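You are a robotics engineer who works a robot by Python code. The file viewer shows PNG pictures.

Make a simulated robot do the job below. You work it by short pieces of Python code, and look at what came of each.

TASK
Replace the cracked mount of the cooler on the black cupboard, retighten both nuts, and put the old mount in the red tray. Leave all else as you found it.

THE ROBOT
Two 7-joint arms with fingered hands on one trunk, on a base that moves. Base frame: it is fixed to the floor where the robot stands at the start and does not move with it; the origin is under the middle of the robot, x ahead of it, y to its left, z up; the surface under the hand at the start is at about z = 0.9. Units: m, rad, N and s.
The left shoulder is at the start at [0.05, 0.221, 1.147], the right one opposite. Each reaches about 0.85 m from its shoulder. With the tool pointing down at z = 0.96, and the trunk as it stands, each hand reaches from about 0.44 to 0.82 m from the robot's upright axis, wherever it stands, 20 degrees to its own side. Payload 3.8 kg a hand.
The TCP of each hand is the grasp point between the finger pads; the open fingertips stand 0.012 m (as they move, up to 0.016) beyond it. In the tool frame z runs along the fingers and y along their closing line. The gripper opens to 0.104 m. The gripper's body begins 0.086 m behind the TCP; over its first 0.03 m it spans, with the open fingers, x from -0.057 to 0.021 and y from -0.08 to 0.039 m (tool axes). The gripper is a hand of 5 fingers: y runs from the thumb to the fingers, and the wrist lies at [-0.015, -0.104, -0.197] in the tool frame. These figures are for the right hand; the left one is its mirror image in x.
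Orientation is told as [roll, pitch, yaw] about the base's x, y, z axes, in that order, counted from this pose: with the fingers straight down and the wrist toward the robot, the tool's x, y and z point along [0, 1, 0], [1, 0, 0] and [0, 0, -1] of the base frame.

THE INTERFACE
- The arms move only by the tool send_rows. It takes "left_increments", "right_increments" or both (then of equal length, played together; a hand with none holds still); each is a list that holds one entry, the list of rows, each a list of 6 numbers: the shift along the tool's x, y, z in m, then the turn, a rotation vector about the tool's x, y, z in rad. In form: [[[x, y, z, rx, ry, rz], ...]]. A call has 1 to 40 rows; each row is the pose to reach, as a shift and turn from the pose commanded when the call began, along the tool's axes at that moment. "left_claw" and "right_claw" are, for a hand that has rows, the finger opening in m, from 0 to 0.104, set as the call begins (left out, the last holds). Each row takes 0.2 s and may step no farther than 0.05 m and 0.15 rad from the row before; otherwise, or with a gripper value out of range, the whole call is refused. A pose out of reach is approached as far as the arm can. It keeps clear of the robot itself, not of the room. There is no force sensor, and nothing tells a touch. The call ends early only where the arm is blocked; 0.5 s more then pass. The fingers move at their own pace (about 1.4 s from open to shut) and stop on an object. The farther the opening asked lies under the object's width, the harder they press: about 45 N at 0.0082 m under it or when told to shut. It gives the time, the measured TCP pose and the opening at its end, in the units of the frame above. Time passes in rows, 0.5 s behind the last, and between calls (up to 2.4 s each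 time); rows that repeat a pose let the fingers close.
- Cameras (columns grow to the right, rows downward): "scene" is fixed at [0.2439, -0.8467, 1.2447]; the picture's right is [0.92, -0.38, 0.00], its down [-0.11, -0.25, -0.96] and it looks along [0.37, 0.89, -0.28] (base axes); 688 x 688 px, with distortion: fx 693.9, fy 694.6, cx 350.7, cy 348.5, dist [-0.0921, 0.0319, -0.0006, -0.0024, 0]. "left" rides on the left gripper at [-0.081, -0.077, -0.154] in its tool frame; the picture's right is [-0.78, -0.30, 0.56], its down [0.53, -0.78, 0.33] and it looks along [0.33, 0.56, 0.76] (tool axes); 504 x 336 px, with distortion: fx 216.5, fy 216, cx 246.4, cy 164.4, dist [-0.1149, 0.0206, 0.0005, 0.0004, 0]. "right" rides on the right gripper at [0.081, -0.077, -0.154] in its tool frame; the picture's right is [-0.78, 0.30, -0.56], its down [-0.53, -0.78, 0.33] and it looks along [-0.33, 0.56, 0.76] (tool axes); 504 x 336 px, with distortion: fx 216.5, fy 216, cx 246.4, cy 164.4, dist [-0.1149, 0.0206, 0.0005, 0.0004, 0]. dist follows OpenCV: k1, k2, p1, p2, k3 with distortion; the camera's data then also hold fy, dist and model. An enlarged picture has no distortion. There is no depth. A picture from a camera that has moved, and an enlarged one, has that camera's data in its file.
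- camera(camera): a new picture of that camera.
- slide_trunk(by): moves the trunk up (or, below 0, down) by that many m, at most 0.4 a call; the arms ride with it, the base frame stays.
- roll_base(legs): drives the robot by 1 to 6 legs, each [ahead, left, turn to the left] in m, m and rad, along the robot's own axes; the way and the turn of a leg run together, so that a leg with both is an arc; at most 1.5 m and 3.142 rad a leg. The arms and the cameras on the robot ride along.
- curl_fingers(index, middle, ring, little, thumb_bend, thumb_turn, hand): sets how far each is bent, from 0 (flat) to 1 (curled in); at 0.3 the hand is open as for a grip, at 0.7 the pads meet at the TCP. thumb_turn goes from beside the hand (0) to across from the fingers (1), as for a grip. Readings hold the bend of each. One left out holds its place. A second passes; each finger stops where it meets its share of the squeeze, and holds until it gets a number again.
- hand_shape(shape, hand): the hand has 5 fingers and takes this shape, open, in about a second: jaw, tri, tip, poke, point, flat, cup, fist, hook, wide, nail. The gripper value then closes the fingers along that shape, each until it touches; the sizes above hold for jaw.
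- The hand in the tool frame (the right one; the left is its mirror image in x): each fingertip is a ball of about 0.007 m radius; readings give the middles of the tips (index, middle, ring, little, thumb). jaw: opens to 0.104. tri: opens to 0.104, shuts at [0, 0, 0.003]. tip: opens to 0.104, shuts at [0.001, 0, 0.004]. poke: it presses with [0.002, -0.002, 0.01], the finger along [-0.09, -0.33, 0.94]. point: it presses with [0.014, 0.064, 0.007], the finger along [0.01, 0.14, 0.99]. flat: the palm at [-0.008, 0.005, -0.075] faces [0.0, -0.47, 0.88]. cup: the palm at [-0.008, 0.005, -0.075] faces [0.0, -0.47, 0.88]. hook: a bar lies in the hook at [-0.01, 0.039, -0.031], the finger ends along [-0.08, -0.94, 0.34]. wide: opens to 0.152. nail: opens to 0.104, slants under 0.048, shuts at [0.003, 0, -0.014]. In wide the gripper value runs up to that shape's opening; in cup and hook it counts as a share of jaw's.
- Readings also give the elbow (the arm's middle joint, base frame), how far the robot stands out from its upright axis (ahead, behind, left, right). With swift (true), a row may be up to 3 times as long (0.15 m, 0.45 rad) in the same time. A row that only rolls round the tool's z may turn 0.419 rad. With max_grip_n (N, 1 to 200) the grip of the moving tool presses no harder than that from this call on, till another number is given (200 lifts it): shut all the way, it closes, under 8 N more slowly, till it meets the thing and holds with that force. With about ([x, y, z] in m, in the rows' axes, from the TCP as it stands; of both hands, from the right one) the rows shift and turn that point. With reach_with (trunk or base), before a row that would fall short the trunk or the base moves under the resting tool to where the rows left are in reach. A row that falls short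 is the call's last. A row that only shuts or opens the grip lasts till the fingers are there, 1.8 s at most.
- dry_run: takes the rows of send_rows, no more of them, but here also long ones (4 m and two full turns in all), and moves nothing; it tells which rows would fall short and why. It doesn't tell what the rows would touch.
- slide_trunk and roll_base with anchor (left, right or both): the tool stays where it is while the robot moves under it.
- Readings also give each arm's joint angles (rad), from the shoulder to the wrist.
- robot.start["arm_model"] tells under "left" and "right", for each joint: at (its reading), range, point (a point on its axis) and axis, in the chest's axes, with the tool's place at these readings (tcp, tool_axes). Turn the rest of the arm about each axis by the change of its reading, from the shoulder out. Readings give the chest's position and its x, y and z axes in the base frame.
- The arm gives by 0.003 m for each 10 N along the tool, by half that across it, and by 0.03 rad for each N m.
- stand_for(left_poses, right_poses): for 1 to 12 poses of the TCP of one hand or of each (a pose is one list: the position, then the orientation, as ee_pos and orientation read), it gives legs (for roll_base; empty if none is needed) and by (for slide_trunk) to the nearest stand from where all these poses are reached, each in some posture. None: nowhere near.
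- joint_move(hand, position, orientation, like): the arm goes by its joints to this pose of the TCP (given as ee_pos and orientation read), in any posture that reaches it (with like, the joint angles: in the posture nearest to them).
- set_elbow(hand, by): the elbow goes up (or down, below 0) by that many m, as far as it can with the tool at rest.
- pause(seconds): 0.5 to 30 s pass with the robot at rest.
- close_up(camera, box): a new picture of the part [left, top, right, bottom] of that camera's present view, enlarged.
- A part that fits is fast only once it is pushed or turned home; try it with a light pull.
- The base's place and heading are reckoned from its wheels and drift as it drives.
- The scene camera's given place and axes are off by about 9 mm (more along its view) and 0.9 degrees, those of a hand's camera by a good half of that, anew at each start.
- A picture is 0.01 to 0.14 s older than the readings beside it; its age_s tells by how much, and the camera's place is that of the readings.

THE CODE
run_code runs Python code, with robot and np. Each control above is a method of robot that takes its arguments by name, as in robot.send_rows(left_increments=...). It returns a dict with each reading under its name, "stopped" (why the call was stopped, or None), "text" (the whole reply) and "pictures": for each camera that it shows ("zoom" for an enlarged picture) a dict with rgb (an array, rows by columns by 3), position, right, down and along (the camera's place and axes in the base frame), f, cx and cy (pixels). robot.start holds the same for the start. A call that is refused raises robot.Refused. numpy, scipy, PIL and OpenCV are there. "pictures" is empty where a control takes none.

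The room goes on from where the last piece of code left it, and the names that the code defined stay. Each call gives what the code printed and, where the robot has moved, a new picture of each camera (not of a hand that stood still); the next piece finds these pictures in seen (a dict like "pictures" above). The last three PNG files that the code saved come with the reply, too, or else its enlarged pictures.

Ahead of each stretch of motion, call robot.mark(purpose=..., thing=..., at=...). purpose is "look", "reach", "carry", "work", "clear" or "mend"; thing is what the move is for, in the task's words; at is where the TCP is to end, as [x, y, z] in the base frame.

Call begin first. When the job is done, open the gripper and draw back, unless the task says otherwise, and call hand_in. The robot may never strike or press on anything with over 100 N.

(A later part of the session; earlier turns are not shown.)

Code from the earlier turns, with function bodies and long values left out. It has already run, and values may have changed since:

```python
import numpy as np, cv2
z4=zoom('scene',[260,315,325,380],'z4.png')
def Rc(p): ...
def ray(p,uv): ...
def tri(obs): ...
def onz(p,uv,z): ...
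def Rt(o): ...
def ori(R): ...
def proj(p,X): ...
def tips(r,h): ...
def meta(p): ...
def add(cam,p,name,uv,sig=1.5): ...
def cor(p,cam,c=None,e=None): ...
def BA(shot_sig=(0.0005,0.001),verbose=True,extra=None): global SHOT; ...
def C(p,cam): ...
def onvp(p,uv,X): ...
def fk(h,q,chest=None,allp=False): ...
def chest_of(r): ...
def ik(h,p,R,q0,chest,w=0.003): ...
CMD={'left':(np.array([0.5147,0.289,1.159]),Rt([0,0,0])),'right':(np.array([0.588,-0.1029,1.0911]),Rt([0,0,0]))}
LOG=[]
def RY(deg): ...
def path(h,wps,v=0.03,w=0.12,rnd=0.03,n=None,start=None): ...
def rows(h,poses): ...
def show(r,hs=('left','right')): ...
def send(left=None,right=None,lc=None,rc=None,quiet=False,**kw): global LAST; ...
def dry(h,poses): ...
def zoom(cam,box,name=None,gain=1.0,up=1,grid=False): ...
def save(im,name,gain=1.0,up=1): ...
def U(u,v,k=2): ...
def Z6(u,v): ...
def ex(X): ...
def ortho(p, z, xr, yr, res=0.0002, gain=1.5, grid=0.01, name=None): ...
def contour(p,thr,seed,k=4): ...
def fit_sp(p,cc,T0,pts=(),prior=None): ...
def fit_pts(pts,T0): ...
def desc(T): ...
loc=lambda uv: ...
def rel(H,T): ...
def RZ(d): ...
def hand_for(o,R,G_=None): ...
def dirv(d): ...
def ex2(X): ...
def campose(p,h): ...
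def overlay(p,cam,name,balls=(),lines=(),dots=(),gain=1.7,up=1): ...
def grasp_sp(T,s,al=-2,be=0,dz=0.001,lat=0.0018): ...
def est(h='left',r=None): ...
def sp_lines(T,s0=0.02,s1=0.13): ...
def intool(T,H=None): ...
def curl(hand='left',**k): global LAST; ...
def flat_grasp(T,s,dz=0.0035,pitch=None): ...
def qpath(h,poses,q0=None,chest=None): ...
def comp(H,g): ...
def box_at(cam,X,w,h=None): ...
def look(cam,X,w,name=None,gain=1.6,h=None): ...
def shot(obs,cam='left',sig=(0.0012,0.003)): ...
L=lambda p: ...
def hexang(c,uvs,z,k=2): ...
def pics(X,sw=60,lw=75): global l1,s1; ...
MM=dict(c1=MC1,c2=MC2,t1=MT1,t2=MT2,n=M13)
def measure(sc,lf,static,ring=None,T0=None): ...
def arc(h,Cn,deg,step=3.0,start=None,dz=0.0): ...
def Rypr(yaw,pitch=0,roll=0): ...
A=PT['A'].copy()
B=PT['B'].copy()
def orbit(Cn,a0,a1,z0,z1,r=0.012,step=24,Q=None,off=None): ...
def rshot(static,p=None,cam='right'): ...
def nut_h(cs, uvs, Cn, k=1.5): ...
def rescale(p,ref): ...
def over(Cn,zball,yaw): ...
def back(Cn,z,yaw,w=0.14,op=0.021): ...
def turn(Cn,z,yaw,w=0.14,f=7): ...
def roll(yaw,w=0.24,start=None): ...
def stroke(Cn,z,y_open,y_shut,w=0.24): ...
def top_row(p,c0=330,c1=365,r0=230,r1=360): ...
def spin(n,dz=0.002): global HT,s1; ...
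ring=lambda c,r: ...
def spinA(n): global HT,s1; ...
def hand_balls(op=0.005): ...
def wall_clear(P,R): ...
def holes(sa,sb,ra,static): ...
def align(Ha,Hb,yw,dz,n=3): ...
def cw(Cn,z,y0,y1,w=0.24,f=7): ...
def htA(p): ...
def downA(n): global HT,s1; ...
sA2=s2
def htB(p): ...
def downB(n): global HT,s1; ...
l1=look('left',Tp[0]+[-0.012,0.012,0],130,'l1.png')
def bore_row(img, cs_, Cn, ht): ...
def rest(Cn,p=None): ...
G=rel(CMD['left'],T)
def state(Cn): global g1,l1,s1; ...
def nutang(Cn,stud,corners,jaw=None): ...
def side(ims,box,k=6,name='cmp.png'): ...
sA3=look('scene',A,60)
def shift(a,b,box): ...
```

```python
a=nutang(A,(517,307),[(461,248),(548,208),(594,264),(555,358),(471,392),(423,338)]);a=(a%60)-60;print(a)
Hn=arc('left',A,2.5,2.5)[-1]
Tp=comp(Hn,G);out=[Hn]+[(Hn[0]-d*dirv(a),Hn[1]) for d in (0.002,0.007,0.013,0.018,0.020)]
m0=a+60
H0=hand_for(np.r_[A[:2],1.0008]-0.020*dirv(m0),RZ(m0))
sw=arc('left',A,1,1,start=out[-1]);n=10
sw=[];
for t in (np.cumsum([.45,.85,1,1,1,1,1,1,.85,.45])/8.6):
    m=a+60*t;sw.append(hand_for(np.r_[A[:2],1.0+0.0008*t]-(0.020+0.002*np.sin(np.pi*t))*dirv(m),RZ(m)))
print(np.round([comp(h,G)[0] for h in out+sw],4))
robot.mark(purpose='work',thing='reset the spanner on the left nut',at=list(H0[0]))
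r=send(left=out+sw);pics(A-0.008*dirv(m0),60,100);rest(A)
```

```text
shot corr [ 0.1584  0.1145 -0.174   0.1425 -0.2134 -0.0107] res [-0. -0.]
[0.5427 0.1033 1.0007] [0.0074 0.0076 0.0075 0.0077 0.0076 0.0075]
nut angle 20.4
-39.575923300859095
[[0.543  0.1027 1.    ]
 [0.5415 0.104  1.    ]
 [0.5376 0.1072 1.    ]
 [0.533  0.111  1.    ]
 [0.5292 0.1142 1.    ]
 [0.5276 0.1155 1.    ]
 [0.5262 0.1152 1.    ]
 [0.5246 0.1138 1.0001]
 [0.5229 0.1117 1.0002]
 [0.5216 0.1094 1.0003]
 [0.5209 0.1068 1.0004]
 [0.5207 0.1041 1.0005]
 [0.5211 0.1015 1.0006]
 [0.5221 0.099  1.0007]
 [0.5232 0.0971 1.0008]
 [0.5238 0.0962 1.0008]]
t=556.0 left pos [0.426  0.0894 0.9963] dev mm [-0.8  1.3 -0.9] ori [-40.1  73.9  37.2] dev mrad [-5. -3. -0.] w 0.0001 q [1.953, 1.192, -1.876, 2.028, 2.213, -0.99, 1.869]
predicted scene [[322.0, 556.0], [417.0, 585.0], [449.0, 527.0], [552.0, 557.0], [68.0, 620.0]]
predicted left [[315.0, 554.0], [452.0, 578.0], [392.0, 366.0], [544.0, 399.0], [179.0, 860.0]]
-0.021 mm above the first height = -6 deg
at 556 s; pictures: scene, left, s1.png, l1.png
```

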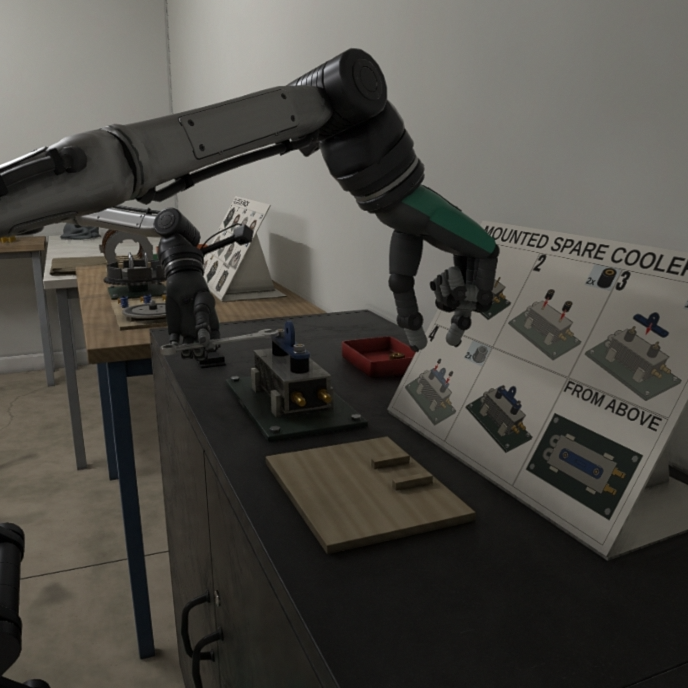

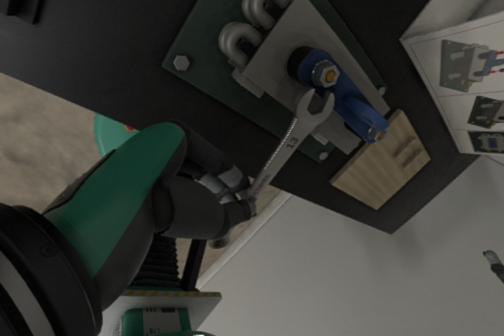

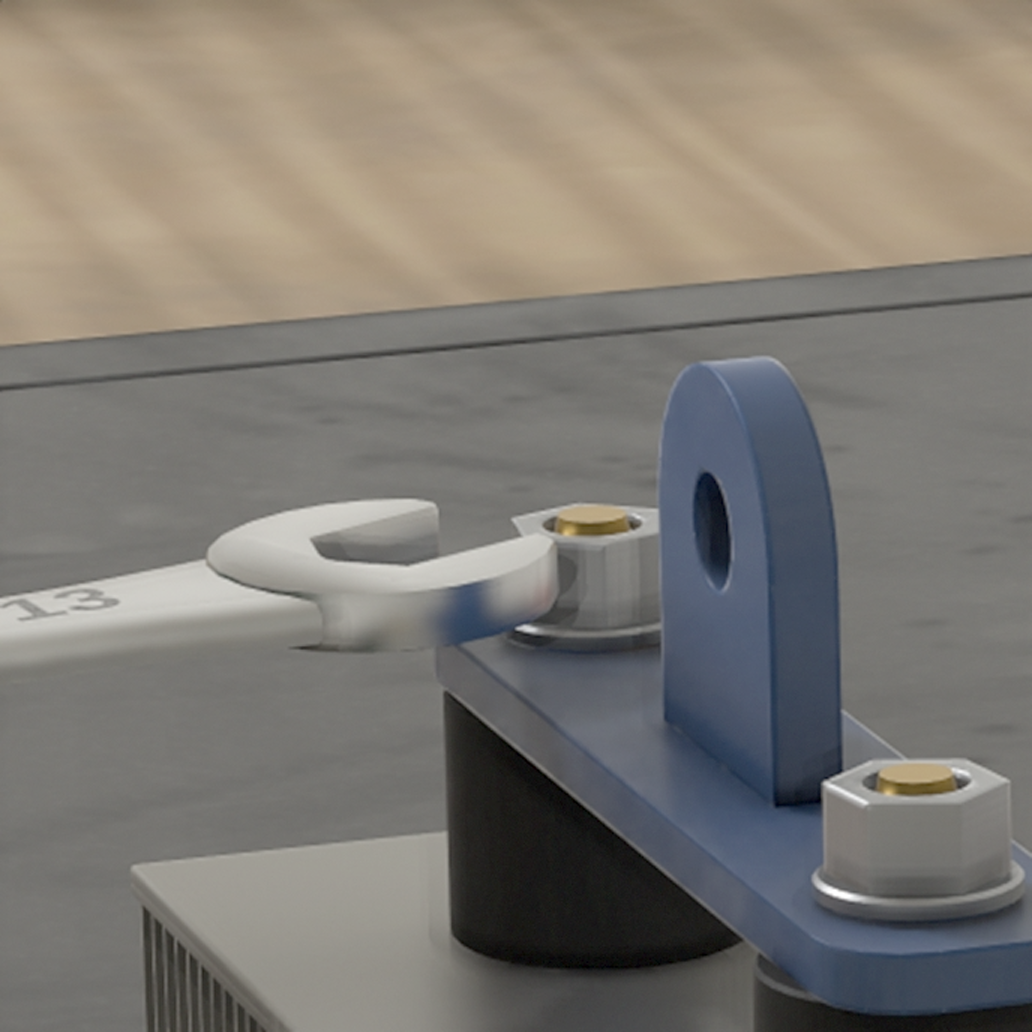

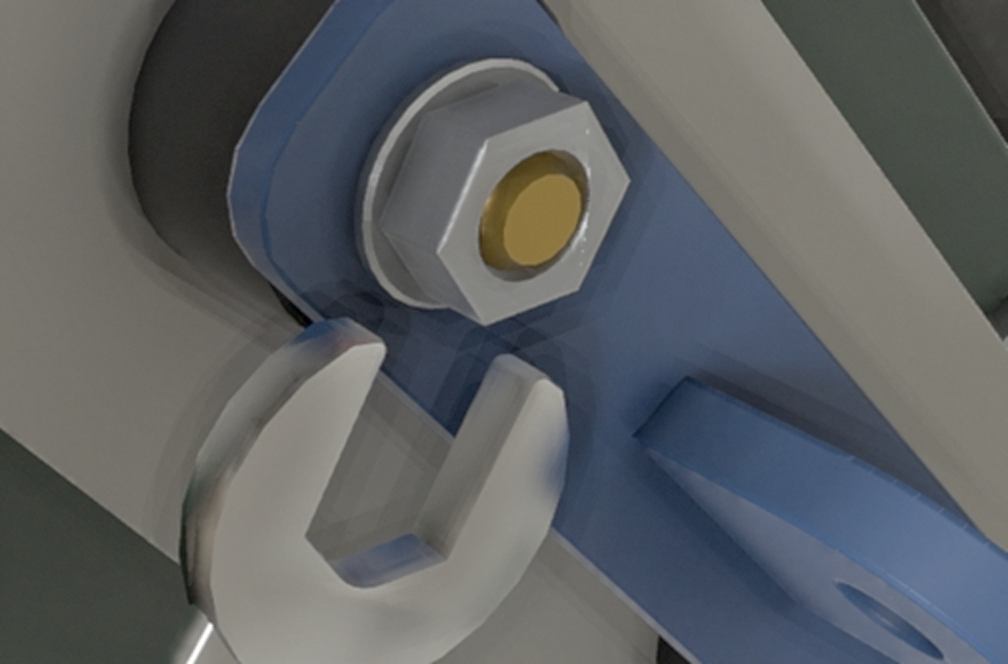

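```python
T,cl=measure({'c1':(310,539),'c2':(408,564),'t1':(436,503),'t2':(540,533),'n':(60,603)},{'c1':(307,536),'c2':(446,559),'t1':(386,347),'t2':(545,378)},[(A,(542,219))])
print('nut A',hexang(cl,[(485,140),(584,101),(629,181),(578,289),(483,326),(439,251)],1.0006)%60)
sA4=look('scene',A,60)
side([sA4['rgb'],rescale(z4,sA4),sA2['rgb']],(280,335,400,455),4,'cmp.png')
for i in range(3): rest(A)
```

```text
shot corr [-1.0028 -0.8354  0.4725 -0.9044  0.659  -0.7543] res [0.  0.1]
centre [0.5234 0.0977 1.0024] roll -0.1 pitch -0.8 mouth 21.1 [array([0.1, 0. ]), array([1.1, 0.4]), array([-0.5, -1. ]), array([-1.9, -0.5]), array([ 0.3, -1.8]), array([-0.7,  0.2]), array([0.2, 1.1]), array([0.6, 0.4]), array([-0.6,  1. ])]
[0.5425 0.1031 1.0006] [0.0075 0.0075 0.0075 0.0076 0.0076 0.0073]
nut A 21.02214091994482
-0.021 mm above the first height = -6 deg
-0.022 mm above the first height = -6 deg
-0.022 mm above the first height = -6 deg
at 556 s; pictures: cmp.png
```

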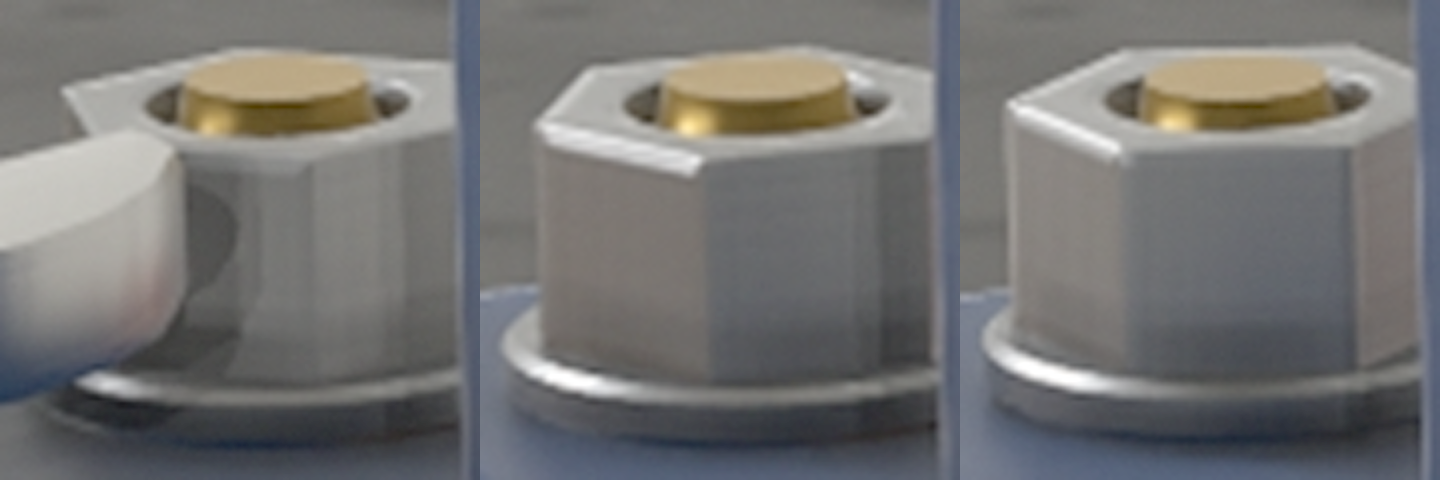

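```python
print('nut in spanner frame',T[1].T@(np.r_[A[:2],1.0]-T[0]))
G=rel(CMD['left'],T);m0=21.0;cA=np.r_[A[:2],1.0001]
ps=[hand_for(cA-d*dirv(m0),RZ(m0)) for d in (0.018,0.0155,0.012,0.009)]
r=send(left=ps);pics(A-0.004*dirv(m0),60,100)
```

```text
nut in spanner frame [ 0.0198 -0.0019 -0.0027]
t=557.3 left pos [0.4367 0.0914 0.9953] dev mm [-0.8  0.9 -1. ] ori [-38.4  74.6  38.7] dev mrad [-3. -2.  1.] w 0.0001 q [1.936, 1.162, -1.866, 1.967, 2.243, -1.012, 1.84]
predicted scene [[391.0, 543.0], [487.0, 571.0], [515.0, 514.0], [619.0, 543.0], [143.0, 606.0]]
predicted left [[346.0, 448.0], [488.0, 471.0], [424.0, 258.0], [582.0, 289.0], [208.0, 758.0]]
at 557 s; pictures: scene, left, s1.png, l1.png
```

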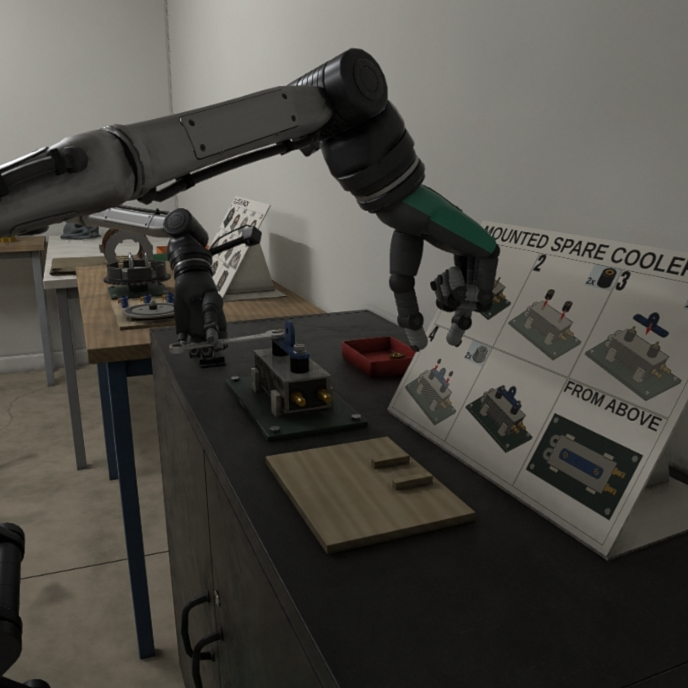

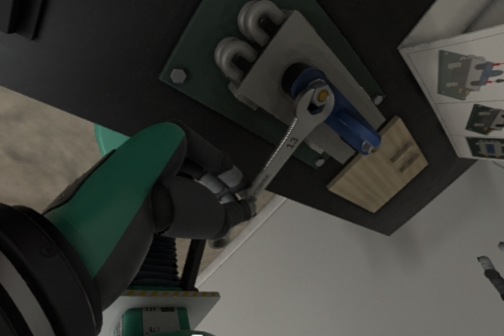

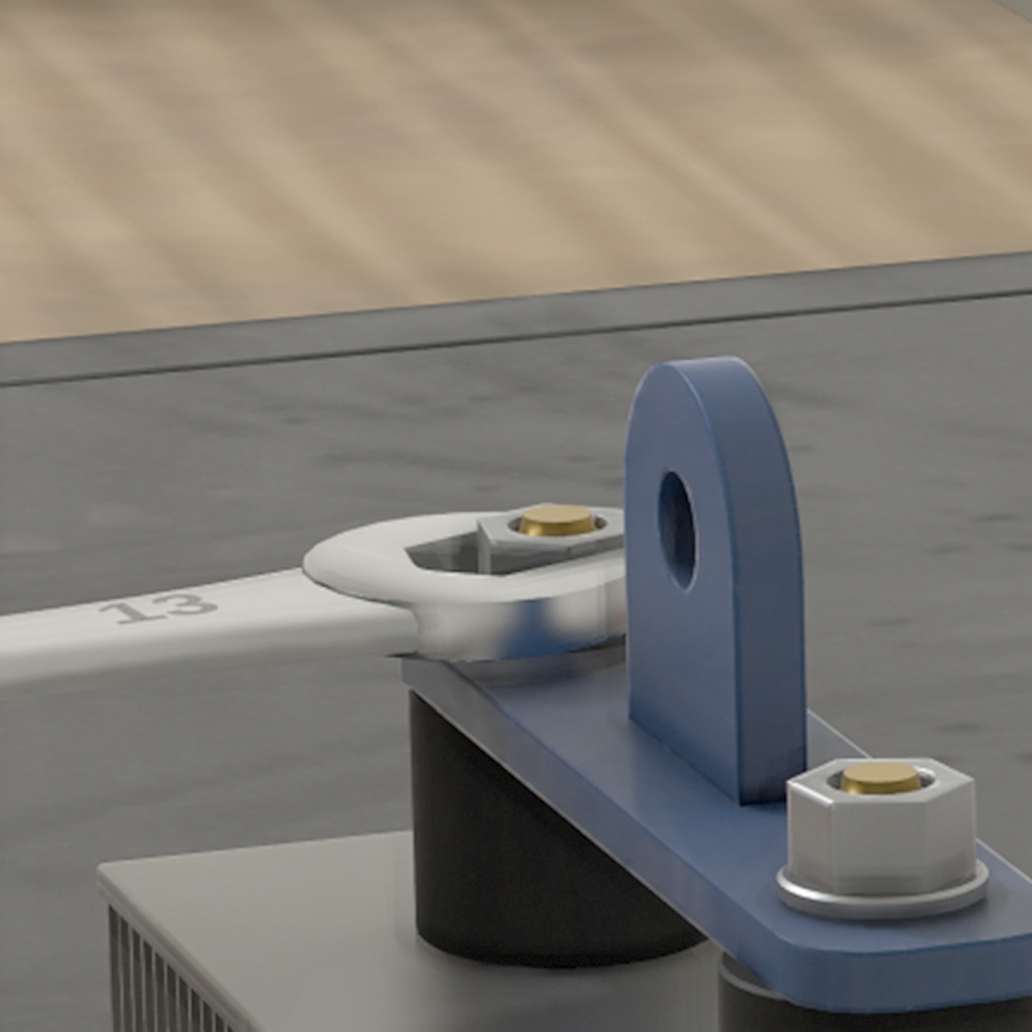

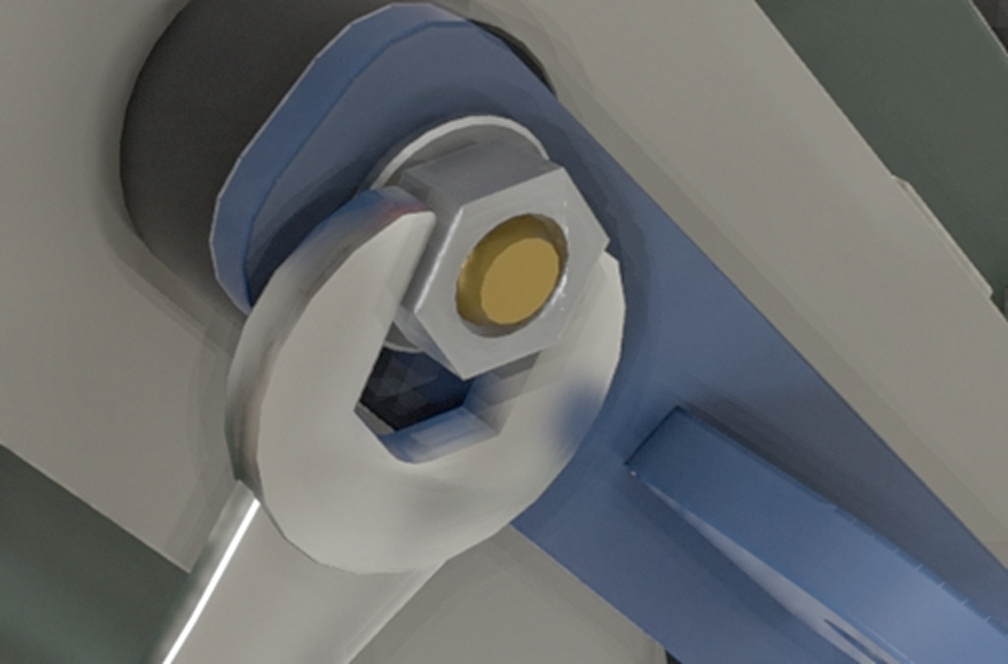

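```python
T,cl=measure({'c1':(405,548),'c2':(501,575),'n':(160,610)},{'c1':(354,409),'c2':(497,433),'t1':(436,213)},[(A,(520,277))])
print('nut in spanner frame',T[1].T@(np.r_[A[:2],1.0]-T[0]))
G=rel(CMD['left'],T);cA=np.r_[A[:2],0.9998]
ps=[hand_for(cA-d*dirv(m0),RZ(m0)) for d in (0.004,0.001,-0.0006)]
r=send(left=ps);state(A)
robot.mark(purpose='work',thing='tighten the left nut with the spanner',at=list(arc('left',A,-30)[-1][0]))
r=send(left=arc('left',A,-18,2.0));state(A);rest(A)
```

```text
shot corr [-1.0615 -0.2335  0.0938 -0.2289  0.76   -0.698 ] res [-0.   0.1]
centre [0.5356 0.1006 0.9993] roll -0.0 pitch 0.2 mouth 21.4 [array([ 0.8, -0.5]), array([ 1.2, -0.7]), array([-1.2,  0.4]), array([-0.9, -0.1]), array([-0. ,  0.5]), array([-1.6,  0.2])]
nut in spanner frame [ 0.0074 -0.0002  0.0007]
t=558.2 left pos [0.4441 0.0957 0.9961] dev mm [-1.   1.8 -0.4] ori [-37.6  74.3  39. ] dev mrad [ 2. -1. -1.] w 0.0001 q [1.93, 1.145, -1.859, 1.932, 2.248, -1.031, 1.817]
dev mm cam [ 0.1  1.5 -0.6] fk [-0.6  1.7  0.6] ee [-1.   1.8 -0.4]
cmd mouth 21.0 hand lag mm (ccw +) -1.7 radial 0.33 tips [-0.005, 0.004, 0.0042] [0.0112, 0.0031, 0.0041] [0.0006, -0.0052, 0.0031]
ring pred [142. 571.]
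t=560.5 left pos [0.4458 0.1241 0.9966] dev mm [-1.2 -0.4  0.1] ori [-38.   74.4  20.7] dev mrad [-2.  1. -0.] w 0.0001 q [1.862, 1.037, -1.798, 1.676, 2.361, -1.325, 1.44]
dev mm cam [ 0.2  0.6 -0.2] fk [-1.2  1.2  0.7] ee [-1.2 -0.4  0.1]
cmd mouth 3.0 hand lag mm (ccw +) -0.31 radial 0.83 tips [-0.005, 0.004, 0.0042] [0.0112, 0.0031, 0.0041] [0.0006, -0.0052, 0.0031]
ring pred [135. 540.]
-0.123 mm above the first height = -35 deg
at 561 s; pictures: scene, left, l1.png, g1.png
```

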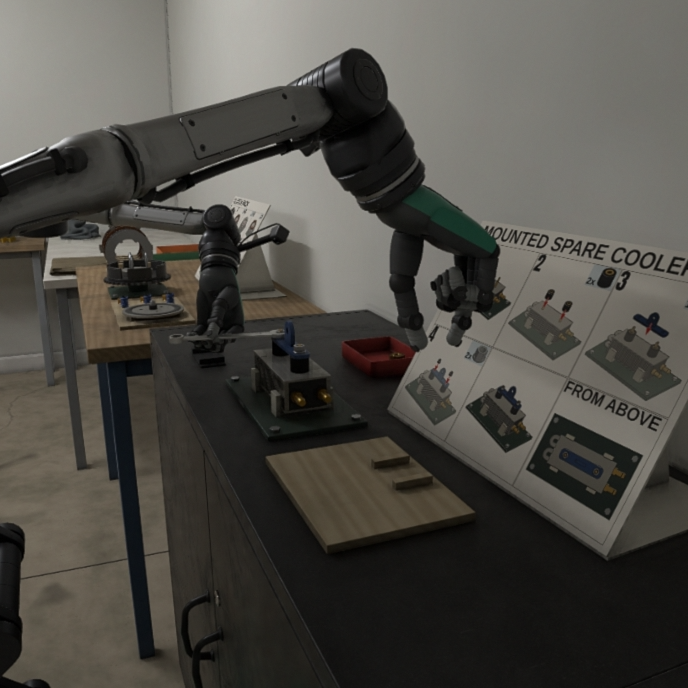

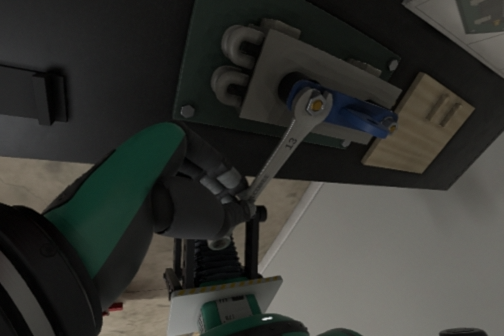

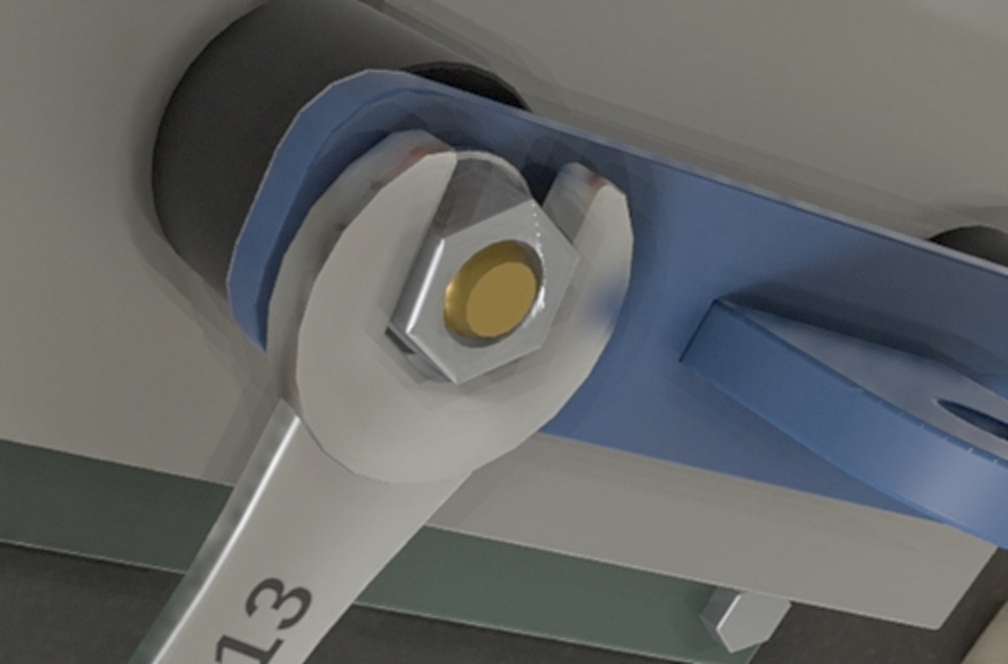

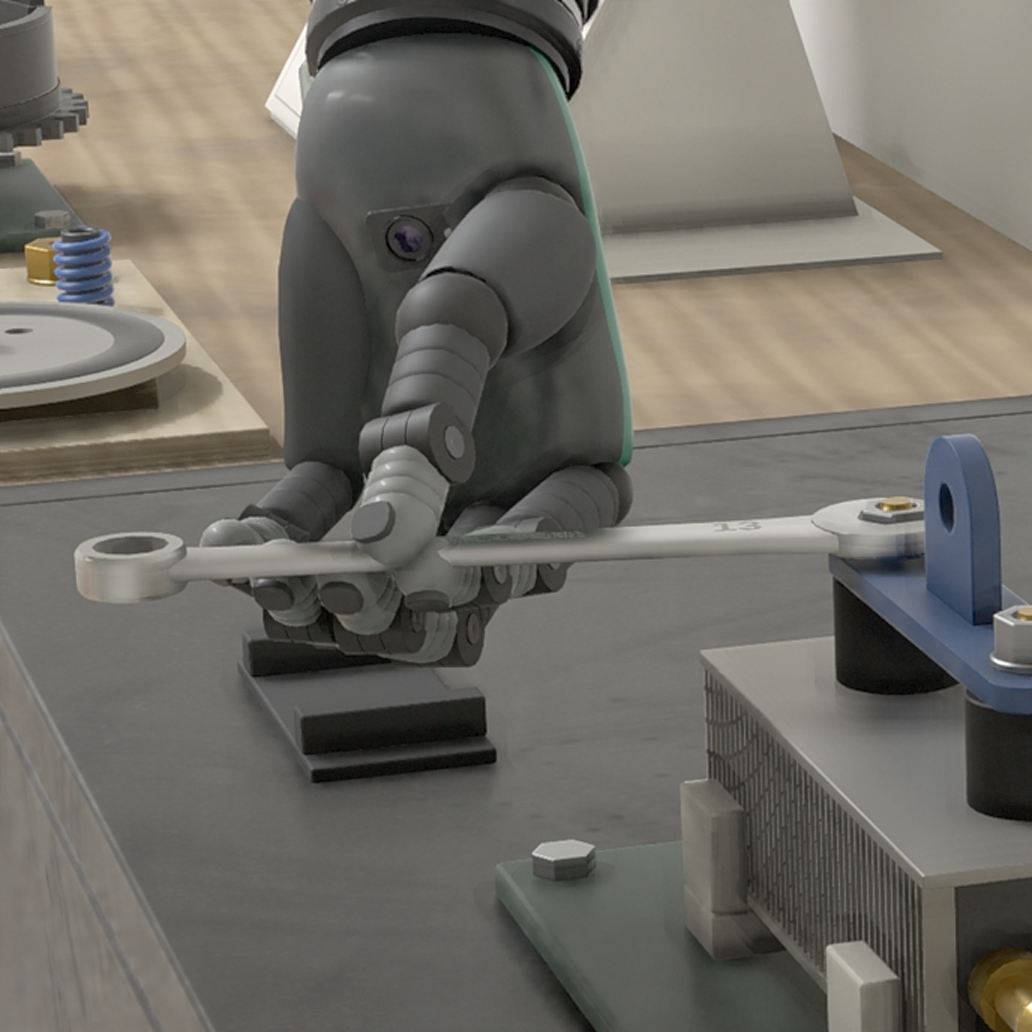

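```python
nutang(A,(502,298),[(444,238),(530,198),(578,253),(541,346),(456,383),(406,329)])
r=send(left=arc('left',A,-12,2.0));state(A);rest(A)
```

```text
shot corr [-0.3254 -0.3357  0.366  -0.4714  0.2978 -0.1461] res [0.  0.1]
[0.5426 0.1035 1.0007] [0.0073 0.0075 0.0074 0.0077 0.0076 0.0075]
nut angle 6.1
t=562.2 left pos [0.4521 0.1449 0.9975] dev mm [-1.4  1.   1. ] ori [-38.4  74.4   8.3] dev mrad [-3. -0. -2.] w 0.0001 q [1.859, 0.92, -1.812, 1.478, 2.398, -1.513, 1.211]
dev mm cam [ 0.6 -1.4  0.7] fk [-1.5  0.4  1.1] ee [-1.4  1.   1. ]
cmd mouth -9.0 hand lag mm (ccw +) 0.32 radial 0.72 tips [-0.0057, 0.0042, 0.0037] [0.0112, 0.0031, 0.0041] [0.0006, -0.0052, 0.0031]
ring pred [150. 523.]
-0.141 mm above the first height = -40 deg
at 562 s; pictures: scene, left, l1.png, g1.png
```

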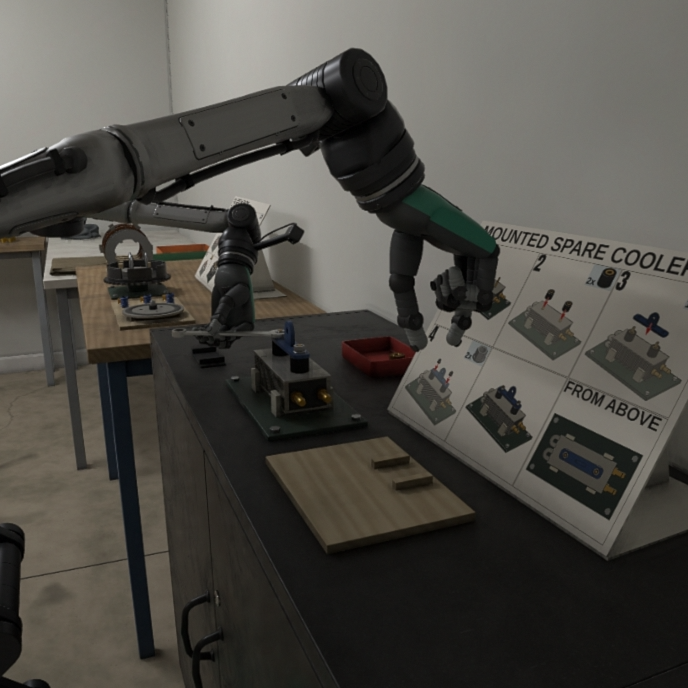

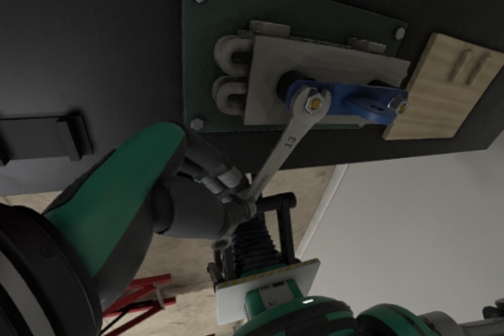

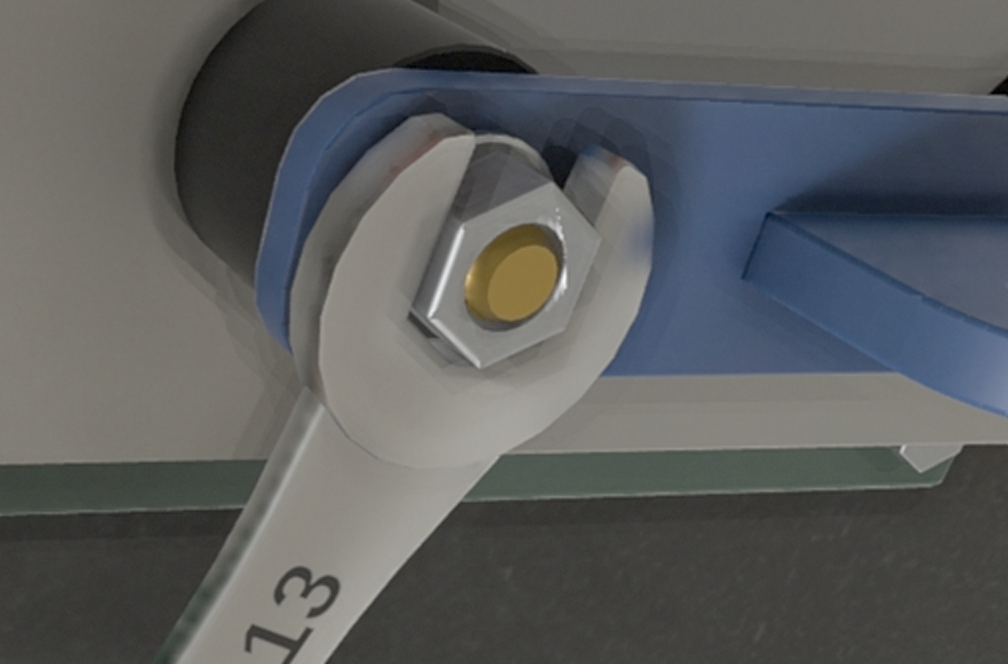

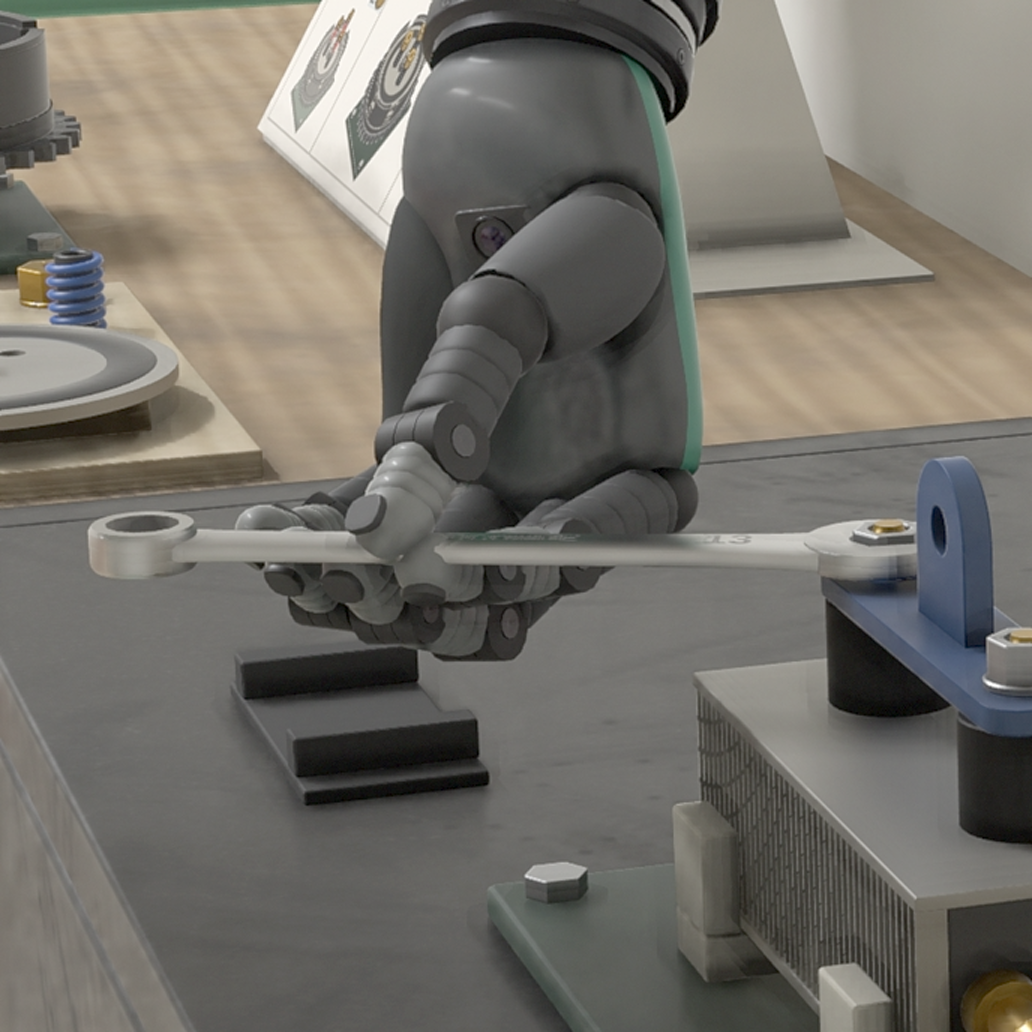

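```python
nutang(A,(523,282),[(464,223),(549,181),(599,236),(563,329),(480,368),(428,315)])
def jaw(stud,c1,t1,n,Cn):
    e=shot([(l1,Cn,U(*stud),1.)]);cl=cor(l1,'left',e=e)
    P=[onz(cl,U(*uv),z) for uv,z in ((c1,0.9993),(t1,0.9993),(n,0.9987))];M_=np.array([MM[k][:2] for k in('c1','t1','n')]);P=np.array(P)[:,:2]
    a=M_-M_.mean(0);b=P-P.mean(0);th=np.arctan2((a[:,0]*b[:,1]-a[:,1]*b[:,0]).sum(),(a*b).sum());o=P.mean(0)-RZ(np.degrees(th))[:2,:2]@M_.mean(0)
    print('spanner mouth',round(np.degrees(th),1),'nut in its frame',np.round(RZ(-np.degrees(th))[:2,:2]@(Cn[:2]-o)*1e3,1))
jaw((523,282),(408,313),(476,134),(292,611),A)
```

```text
shot corr [-1.378   0.4634  0.188   0.2309  1.0592 -0.9186] res [-0.1  0.1]
[0.5427 0.1035 1.0007] [0.0073 0.0075 0.0074 0.0076 0.0076 0.0074]
nut angle -4.8
shot corr [-1.378   0.4634  0.188   0.2309  1.0592 -0.9186] res [-0.1  0.1]
spanner mouth -7.6 nut in its frame [ 0.3 -0.7]
at 562 s; pictures: none, as the robot has not moved
```

```python
r=send(left=arc('left',A,-9,1.5));state(A);rest(A)
```

```text
t=563.7 left pos [0.4591 0.1566 0.9961] dev mm [-1.9 -0.7 -0.4] ori [-38.4  74.6  -0.6] dev mrad [-3.  4.  1.] w 0.0001 q [1.833, 0.822, -1.796, 1.318, 2.388, -1.656, 1.052]
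dev mm cam [-1.1 -1.3 -0.1] fk [-2.2 -0.3  1. ] ee [-1.9 -0.7 -0.4]
cmd mouth -18.0 hand lag mm (ccw +) 1.58 radial 1.03 tips [-0.0057, 0.0042, 0.0037] [0.0112, 0.0031, 0.0041] [0.0006, -0.0052, 0.0031]
ring pred [172. 510.]
-0.148 mm above the first height = -43 deg
at 564 s; pictures: scene, left, l1.png, g1.png
```

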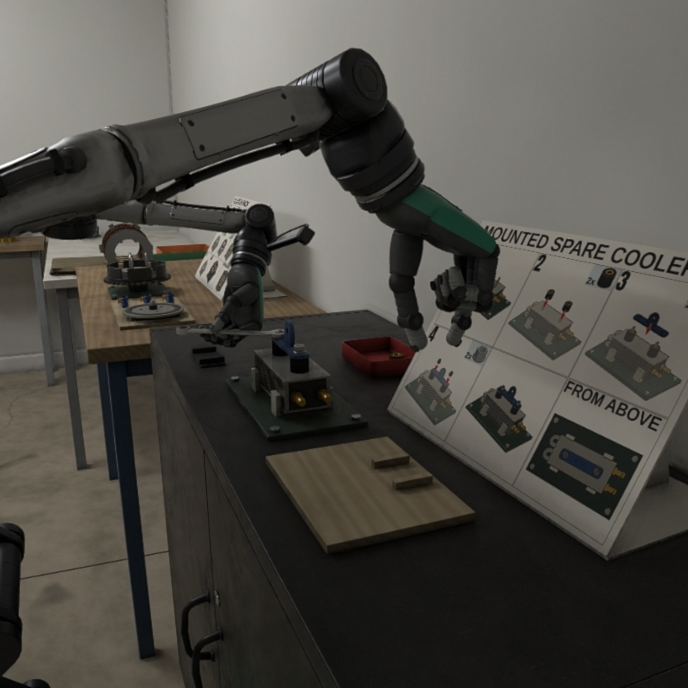

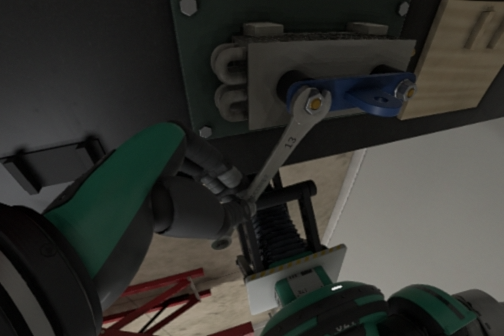

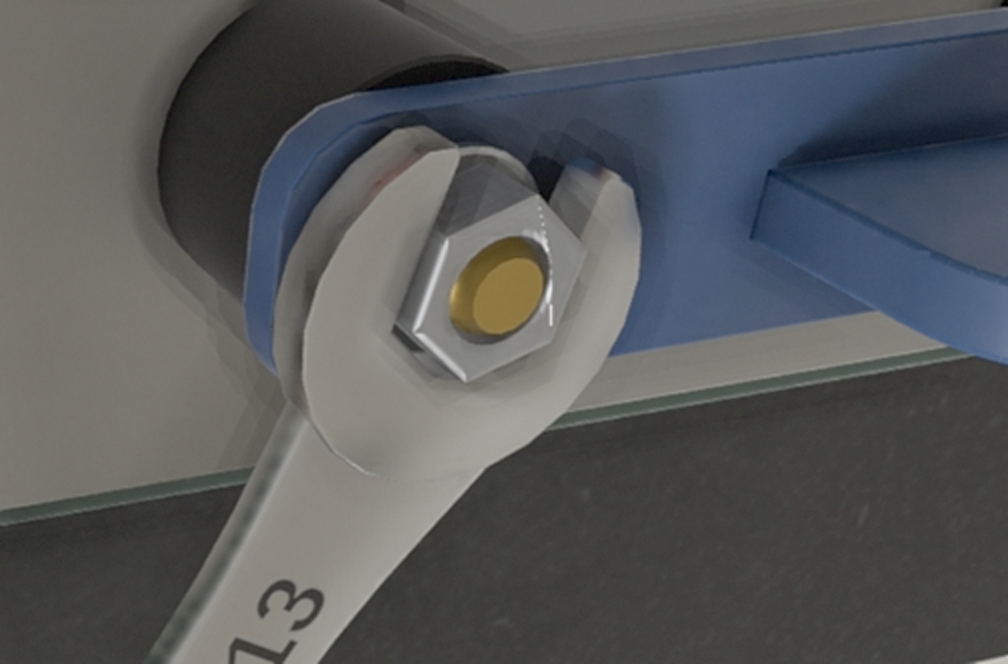

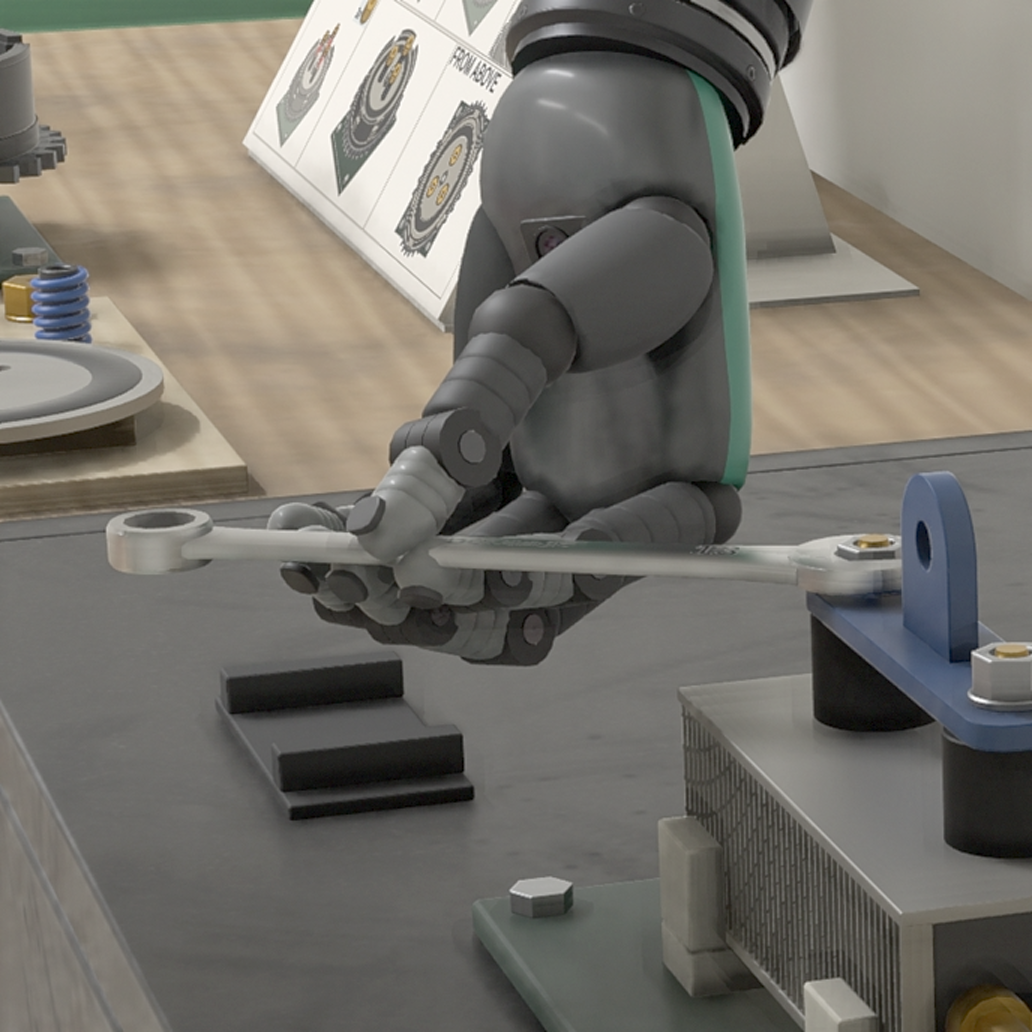

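```python
nutang(A,(507,294),[(447,236),(533,193),(583,248),(548,341),(465,381),(412,329)])
jaw((507,294),(392,326),(459,148),(278,624),A)
for l,c in LOG:
    if 46<l['t']<64 or l['t']>540:
        Cn=A if not 55<l['t']<70 else B
        pf=fk('left',l['left_joint angles'],chest_of(l))[0];pe=np.array(l['left_ee_pos']);pc=c['left'][0];d=pc-Cn;d[2]=0;ang=np.degrees(np.arctan2(d[1],d[0]));d/=np.linalg.norm(d);t=np.cross([0,0,1],d)
        print(l['t'],round(ang%360,1),'fk',np.round(1e3*(pf-pc),1),'ee',np.round(1e3*(pe-pc),1),'lag',round(1e3*((pf+pe)/2-pc-[-0.0013,0.001,0])@t,1))
import os;print(os.getcwd(),len(os.listdir('.')),sorted(os.listdir('.'))[:12])
```

```text
shot corr [-0.3563 -0.0748  0.2383 -0.1769  0.3465 -0.1557] res [0. 0.]
[0.5427 0.1034 1.0007] [0.0074 0.0075 0.0074 0.0076 0.0076 0.0074]
nut angle -13.0
shot corr [-0.3563 -0.0748  0.2383 -0.1769  0.3465 -0.1557] res [0. 0.]
spanner mouth -15.8 nut in its frame [ 0.3 -0.6]
46.1 166.1 fk [-0.7  1.2  0.2] ee [-2.3  1.  -0.2] lag -0.0
47.6 165.6 fk [-0.3  1.4  0.1] ee [-1.   1.1 -0.2] lag -0.4
48.7 164.4 fk [-0.8  1.2 -0.5] ee [-1.4  1.4 -0.2] lag -0.3
49.8 174.4 fk [-0.7  0.7  0.8] ee [-2.6  1.9  0.7] lag -0.3
51.6 199.4 fk [-1.  -0.2 -0. ] ee [-0.8  0.2 -0.1] lag 1.1
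53.4 224.4 fk [-1.8  0.4  0.4] ee [-1.7 -0.2 -1.1] lag 0.3
57.7 166.9 fk [-1.6  1.8 -0.3] ee [-1.5  1.   0.4] lag -0.3
58.9 164.9 fk [-1.1  1.8  0.7] ee [-0.5  0.1  0.1] lag -0.1
60.0 163.6 fk [-1.2  1.5  0.2] ee [-1.4  0.9  0.6] lag -0.2
63.7 219.5 fk [-1.7 -0.3  0.5] ee [-0.8  1.5 -0.8] lag 0.3
540.2 207.6 fk [-0.6  1.   0.2] ee [ 0.1 -0.2  1.5] lag 1.0
541.2 206.4 fk [-1.   0.8  0.9] ee [-1.6 -0.7  0. ] lag 0.8
543.6 174.4 fk [-1.4  1.6 -0.2] ee [-2.2  1.2 -1.6] lag -0.3
545.1 162.4 fk [-2.7  1.2  0.7] ee [-2.1  2.  -0.3] lag -0.2
546.6 153.4 fk [-2.3  1.3  1.5] ee [-2.5  1.5  0.4] lag 0.2
547.9 146.4 fk [-1.8  1.8  1. ] ee [-1.3  1.5  0.6] lag -0.4
549.3 139.4 fk [-2.   1.4  1. ] ee [-2.   2.1 -0.1] lag -0.1
550.7 131.4 fk [-2.   1.5  0.8] ee [-1.5  2.8  0.9] lag -0.4
552.3 121.4 fk [-2.1  1.6 -0.1] ee [-1.7  2.1 -0.2] lag 0.1
556.0 187.4 fk [-2.   0.7  0.5] ee [-0.8  1.3 -0.9] lag -0.0
557.3 186.9 fk [-0.   1.8  1.1] ee [-0.8  0.9 -1. ] lag -0.2
558.2 185.4 fk [-0.6  1.7  0.6] ee [-1.   1.8 -0.4] lag -0.7
560.5 167.4 fk [-1.2  1.2  0.7] ee [-1.2 -0.4  0.1] lag 0.5
562.2 155.4 fk [-1.5  0.4  1.1] ee [-1.4  1.   1. ] lag 0.3
563.7 146.4 fk [-2.2 -0.3  1. ] ee [-1.9 -0.7 -0.4] lag 1.6
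/workdir/runs/start0 96 ['.link', '.mark', '.new', '.shown', 'a1.png', 'a2.png', 'a3.png', 'a4.png', 'a5.png', 'cmp.png', 'cmp2.png', 'g1.png']
at 564 s; pictures: none, as the robot has not moved
```

```python
r=send(left=arc('left',A,-12,2.0));state(A);rest(A)
```

```text
t=565.3 left pos [0.4717 0.1729 0.9965] dev mm [-2.3 -0.2  0. ] ori [-38.   74.5 -12.3] dev mrad [-1.  2. -0.] w 0.0001 q [1.803, 0.661, -1.785, 1.07, 2.339, -1.847, 0.82]
dev mm cam [-1.3 -2.1 -0.1] fk [-3.4 -0.8 -0.9] ee [-2.3 -0.2  0. ]
cmd mouth -30.0 hand lag mm (ccw +) 2.37 radial 0.89 tips [-0.0057, 0.0042, 0.0037] [0.0112, 0.0031, 0.0041] [0.0006, -0.0052, 0.0031]
ring pred [216. 490.]
-0.179 mm above the first height = -52 deg
at 565 s; pictures: scene, left, l1.png, g1.png
```

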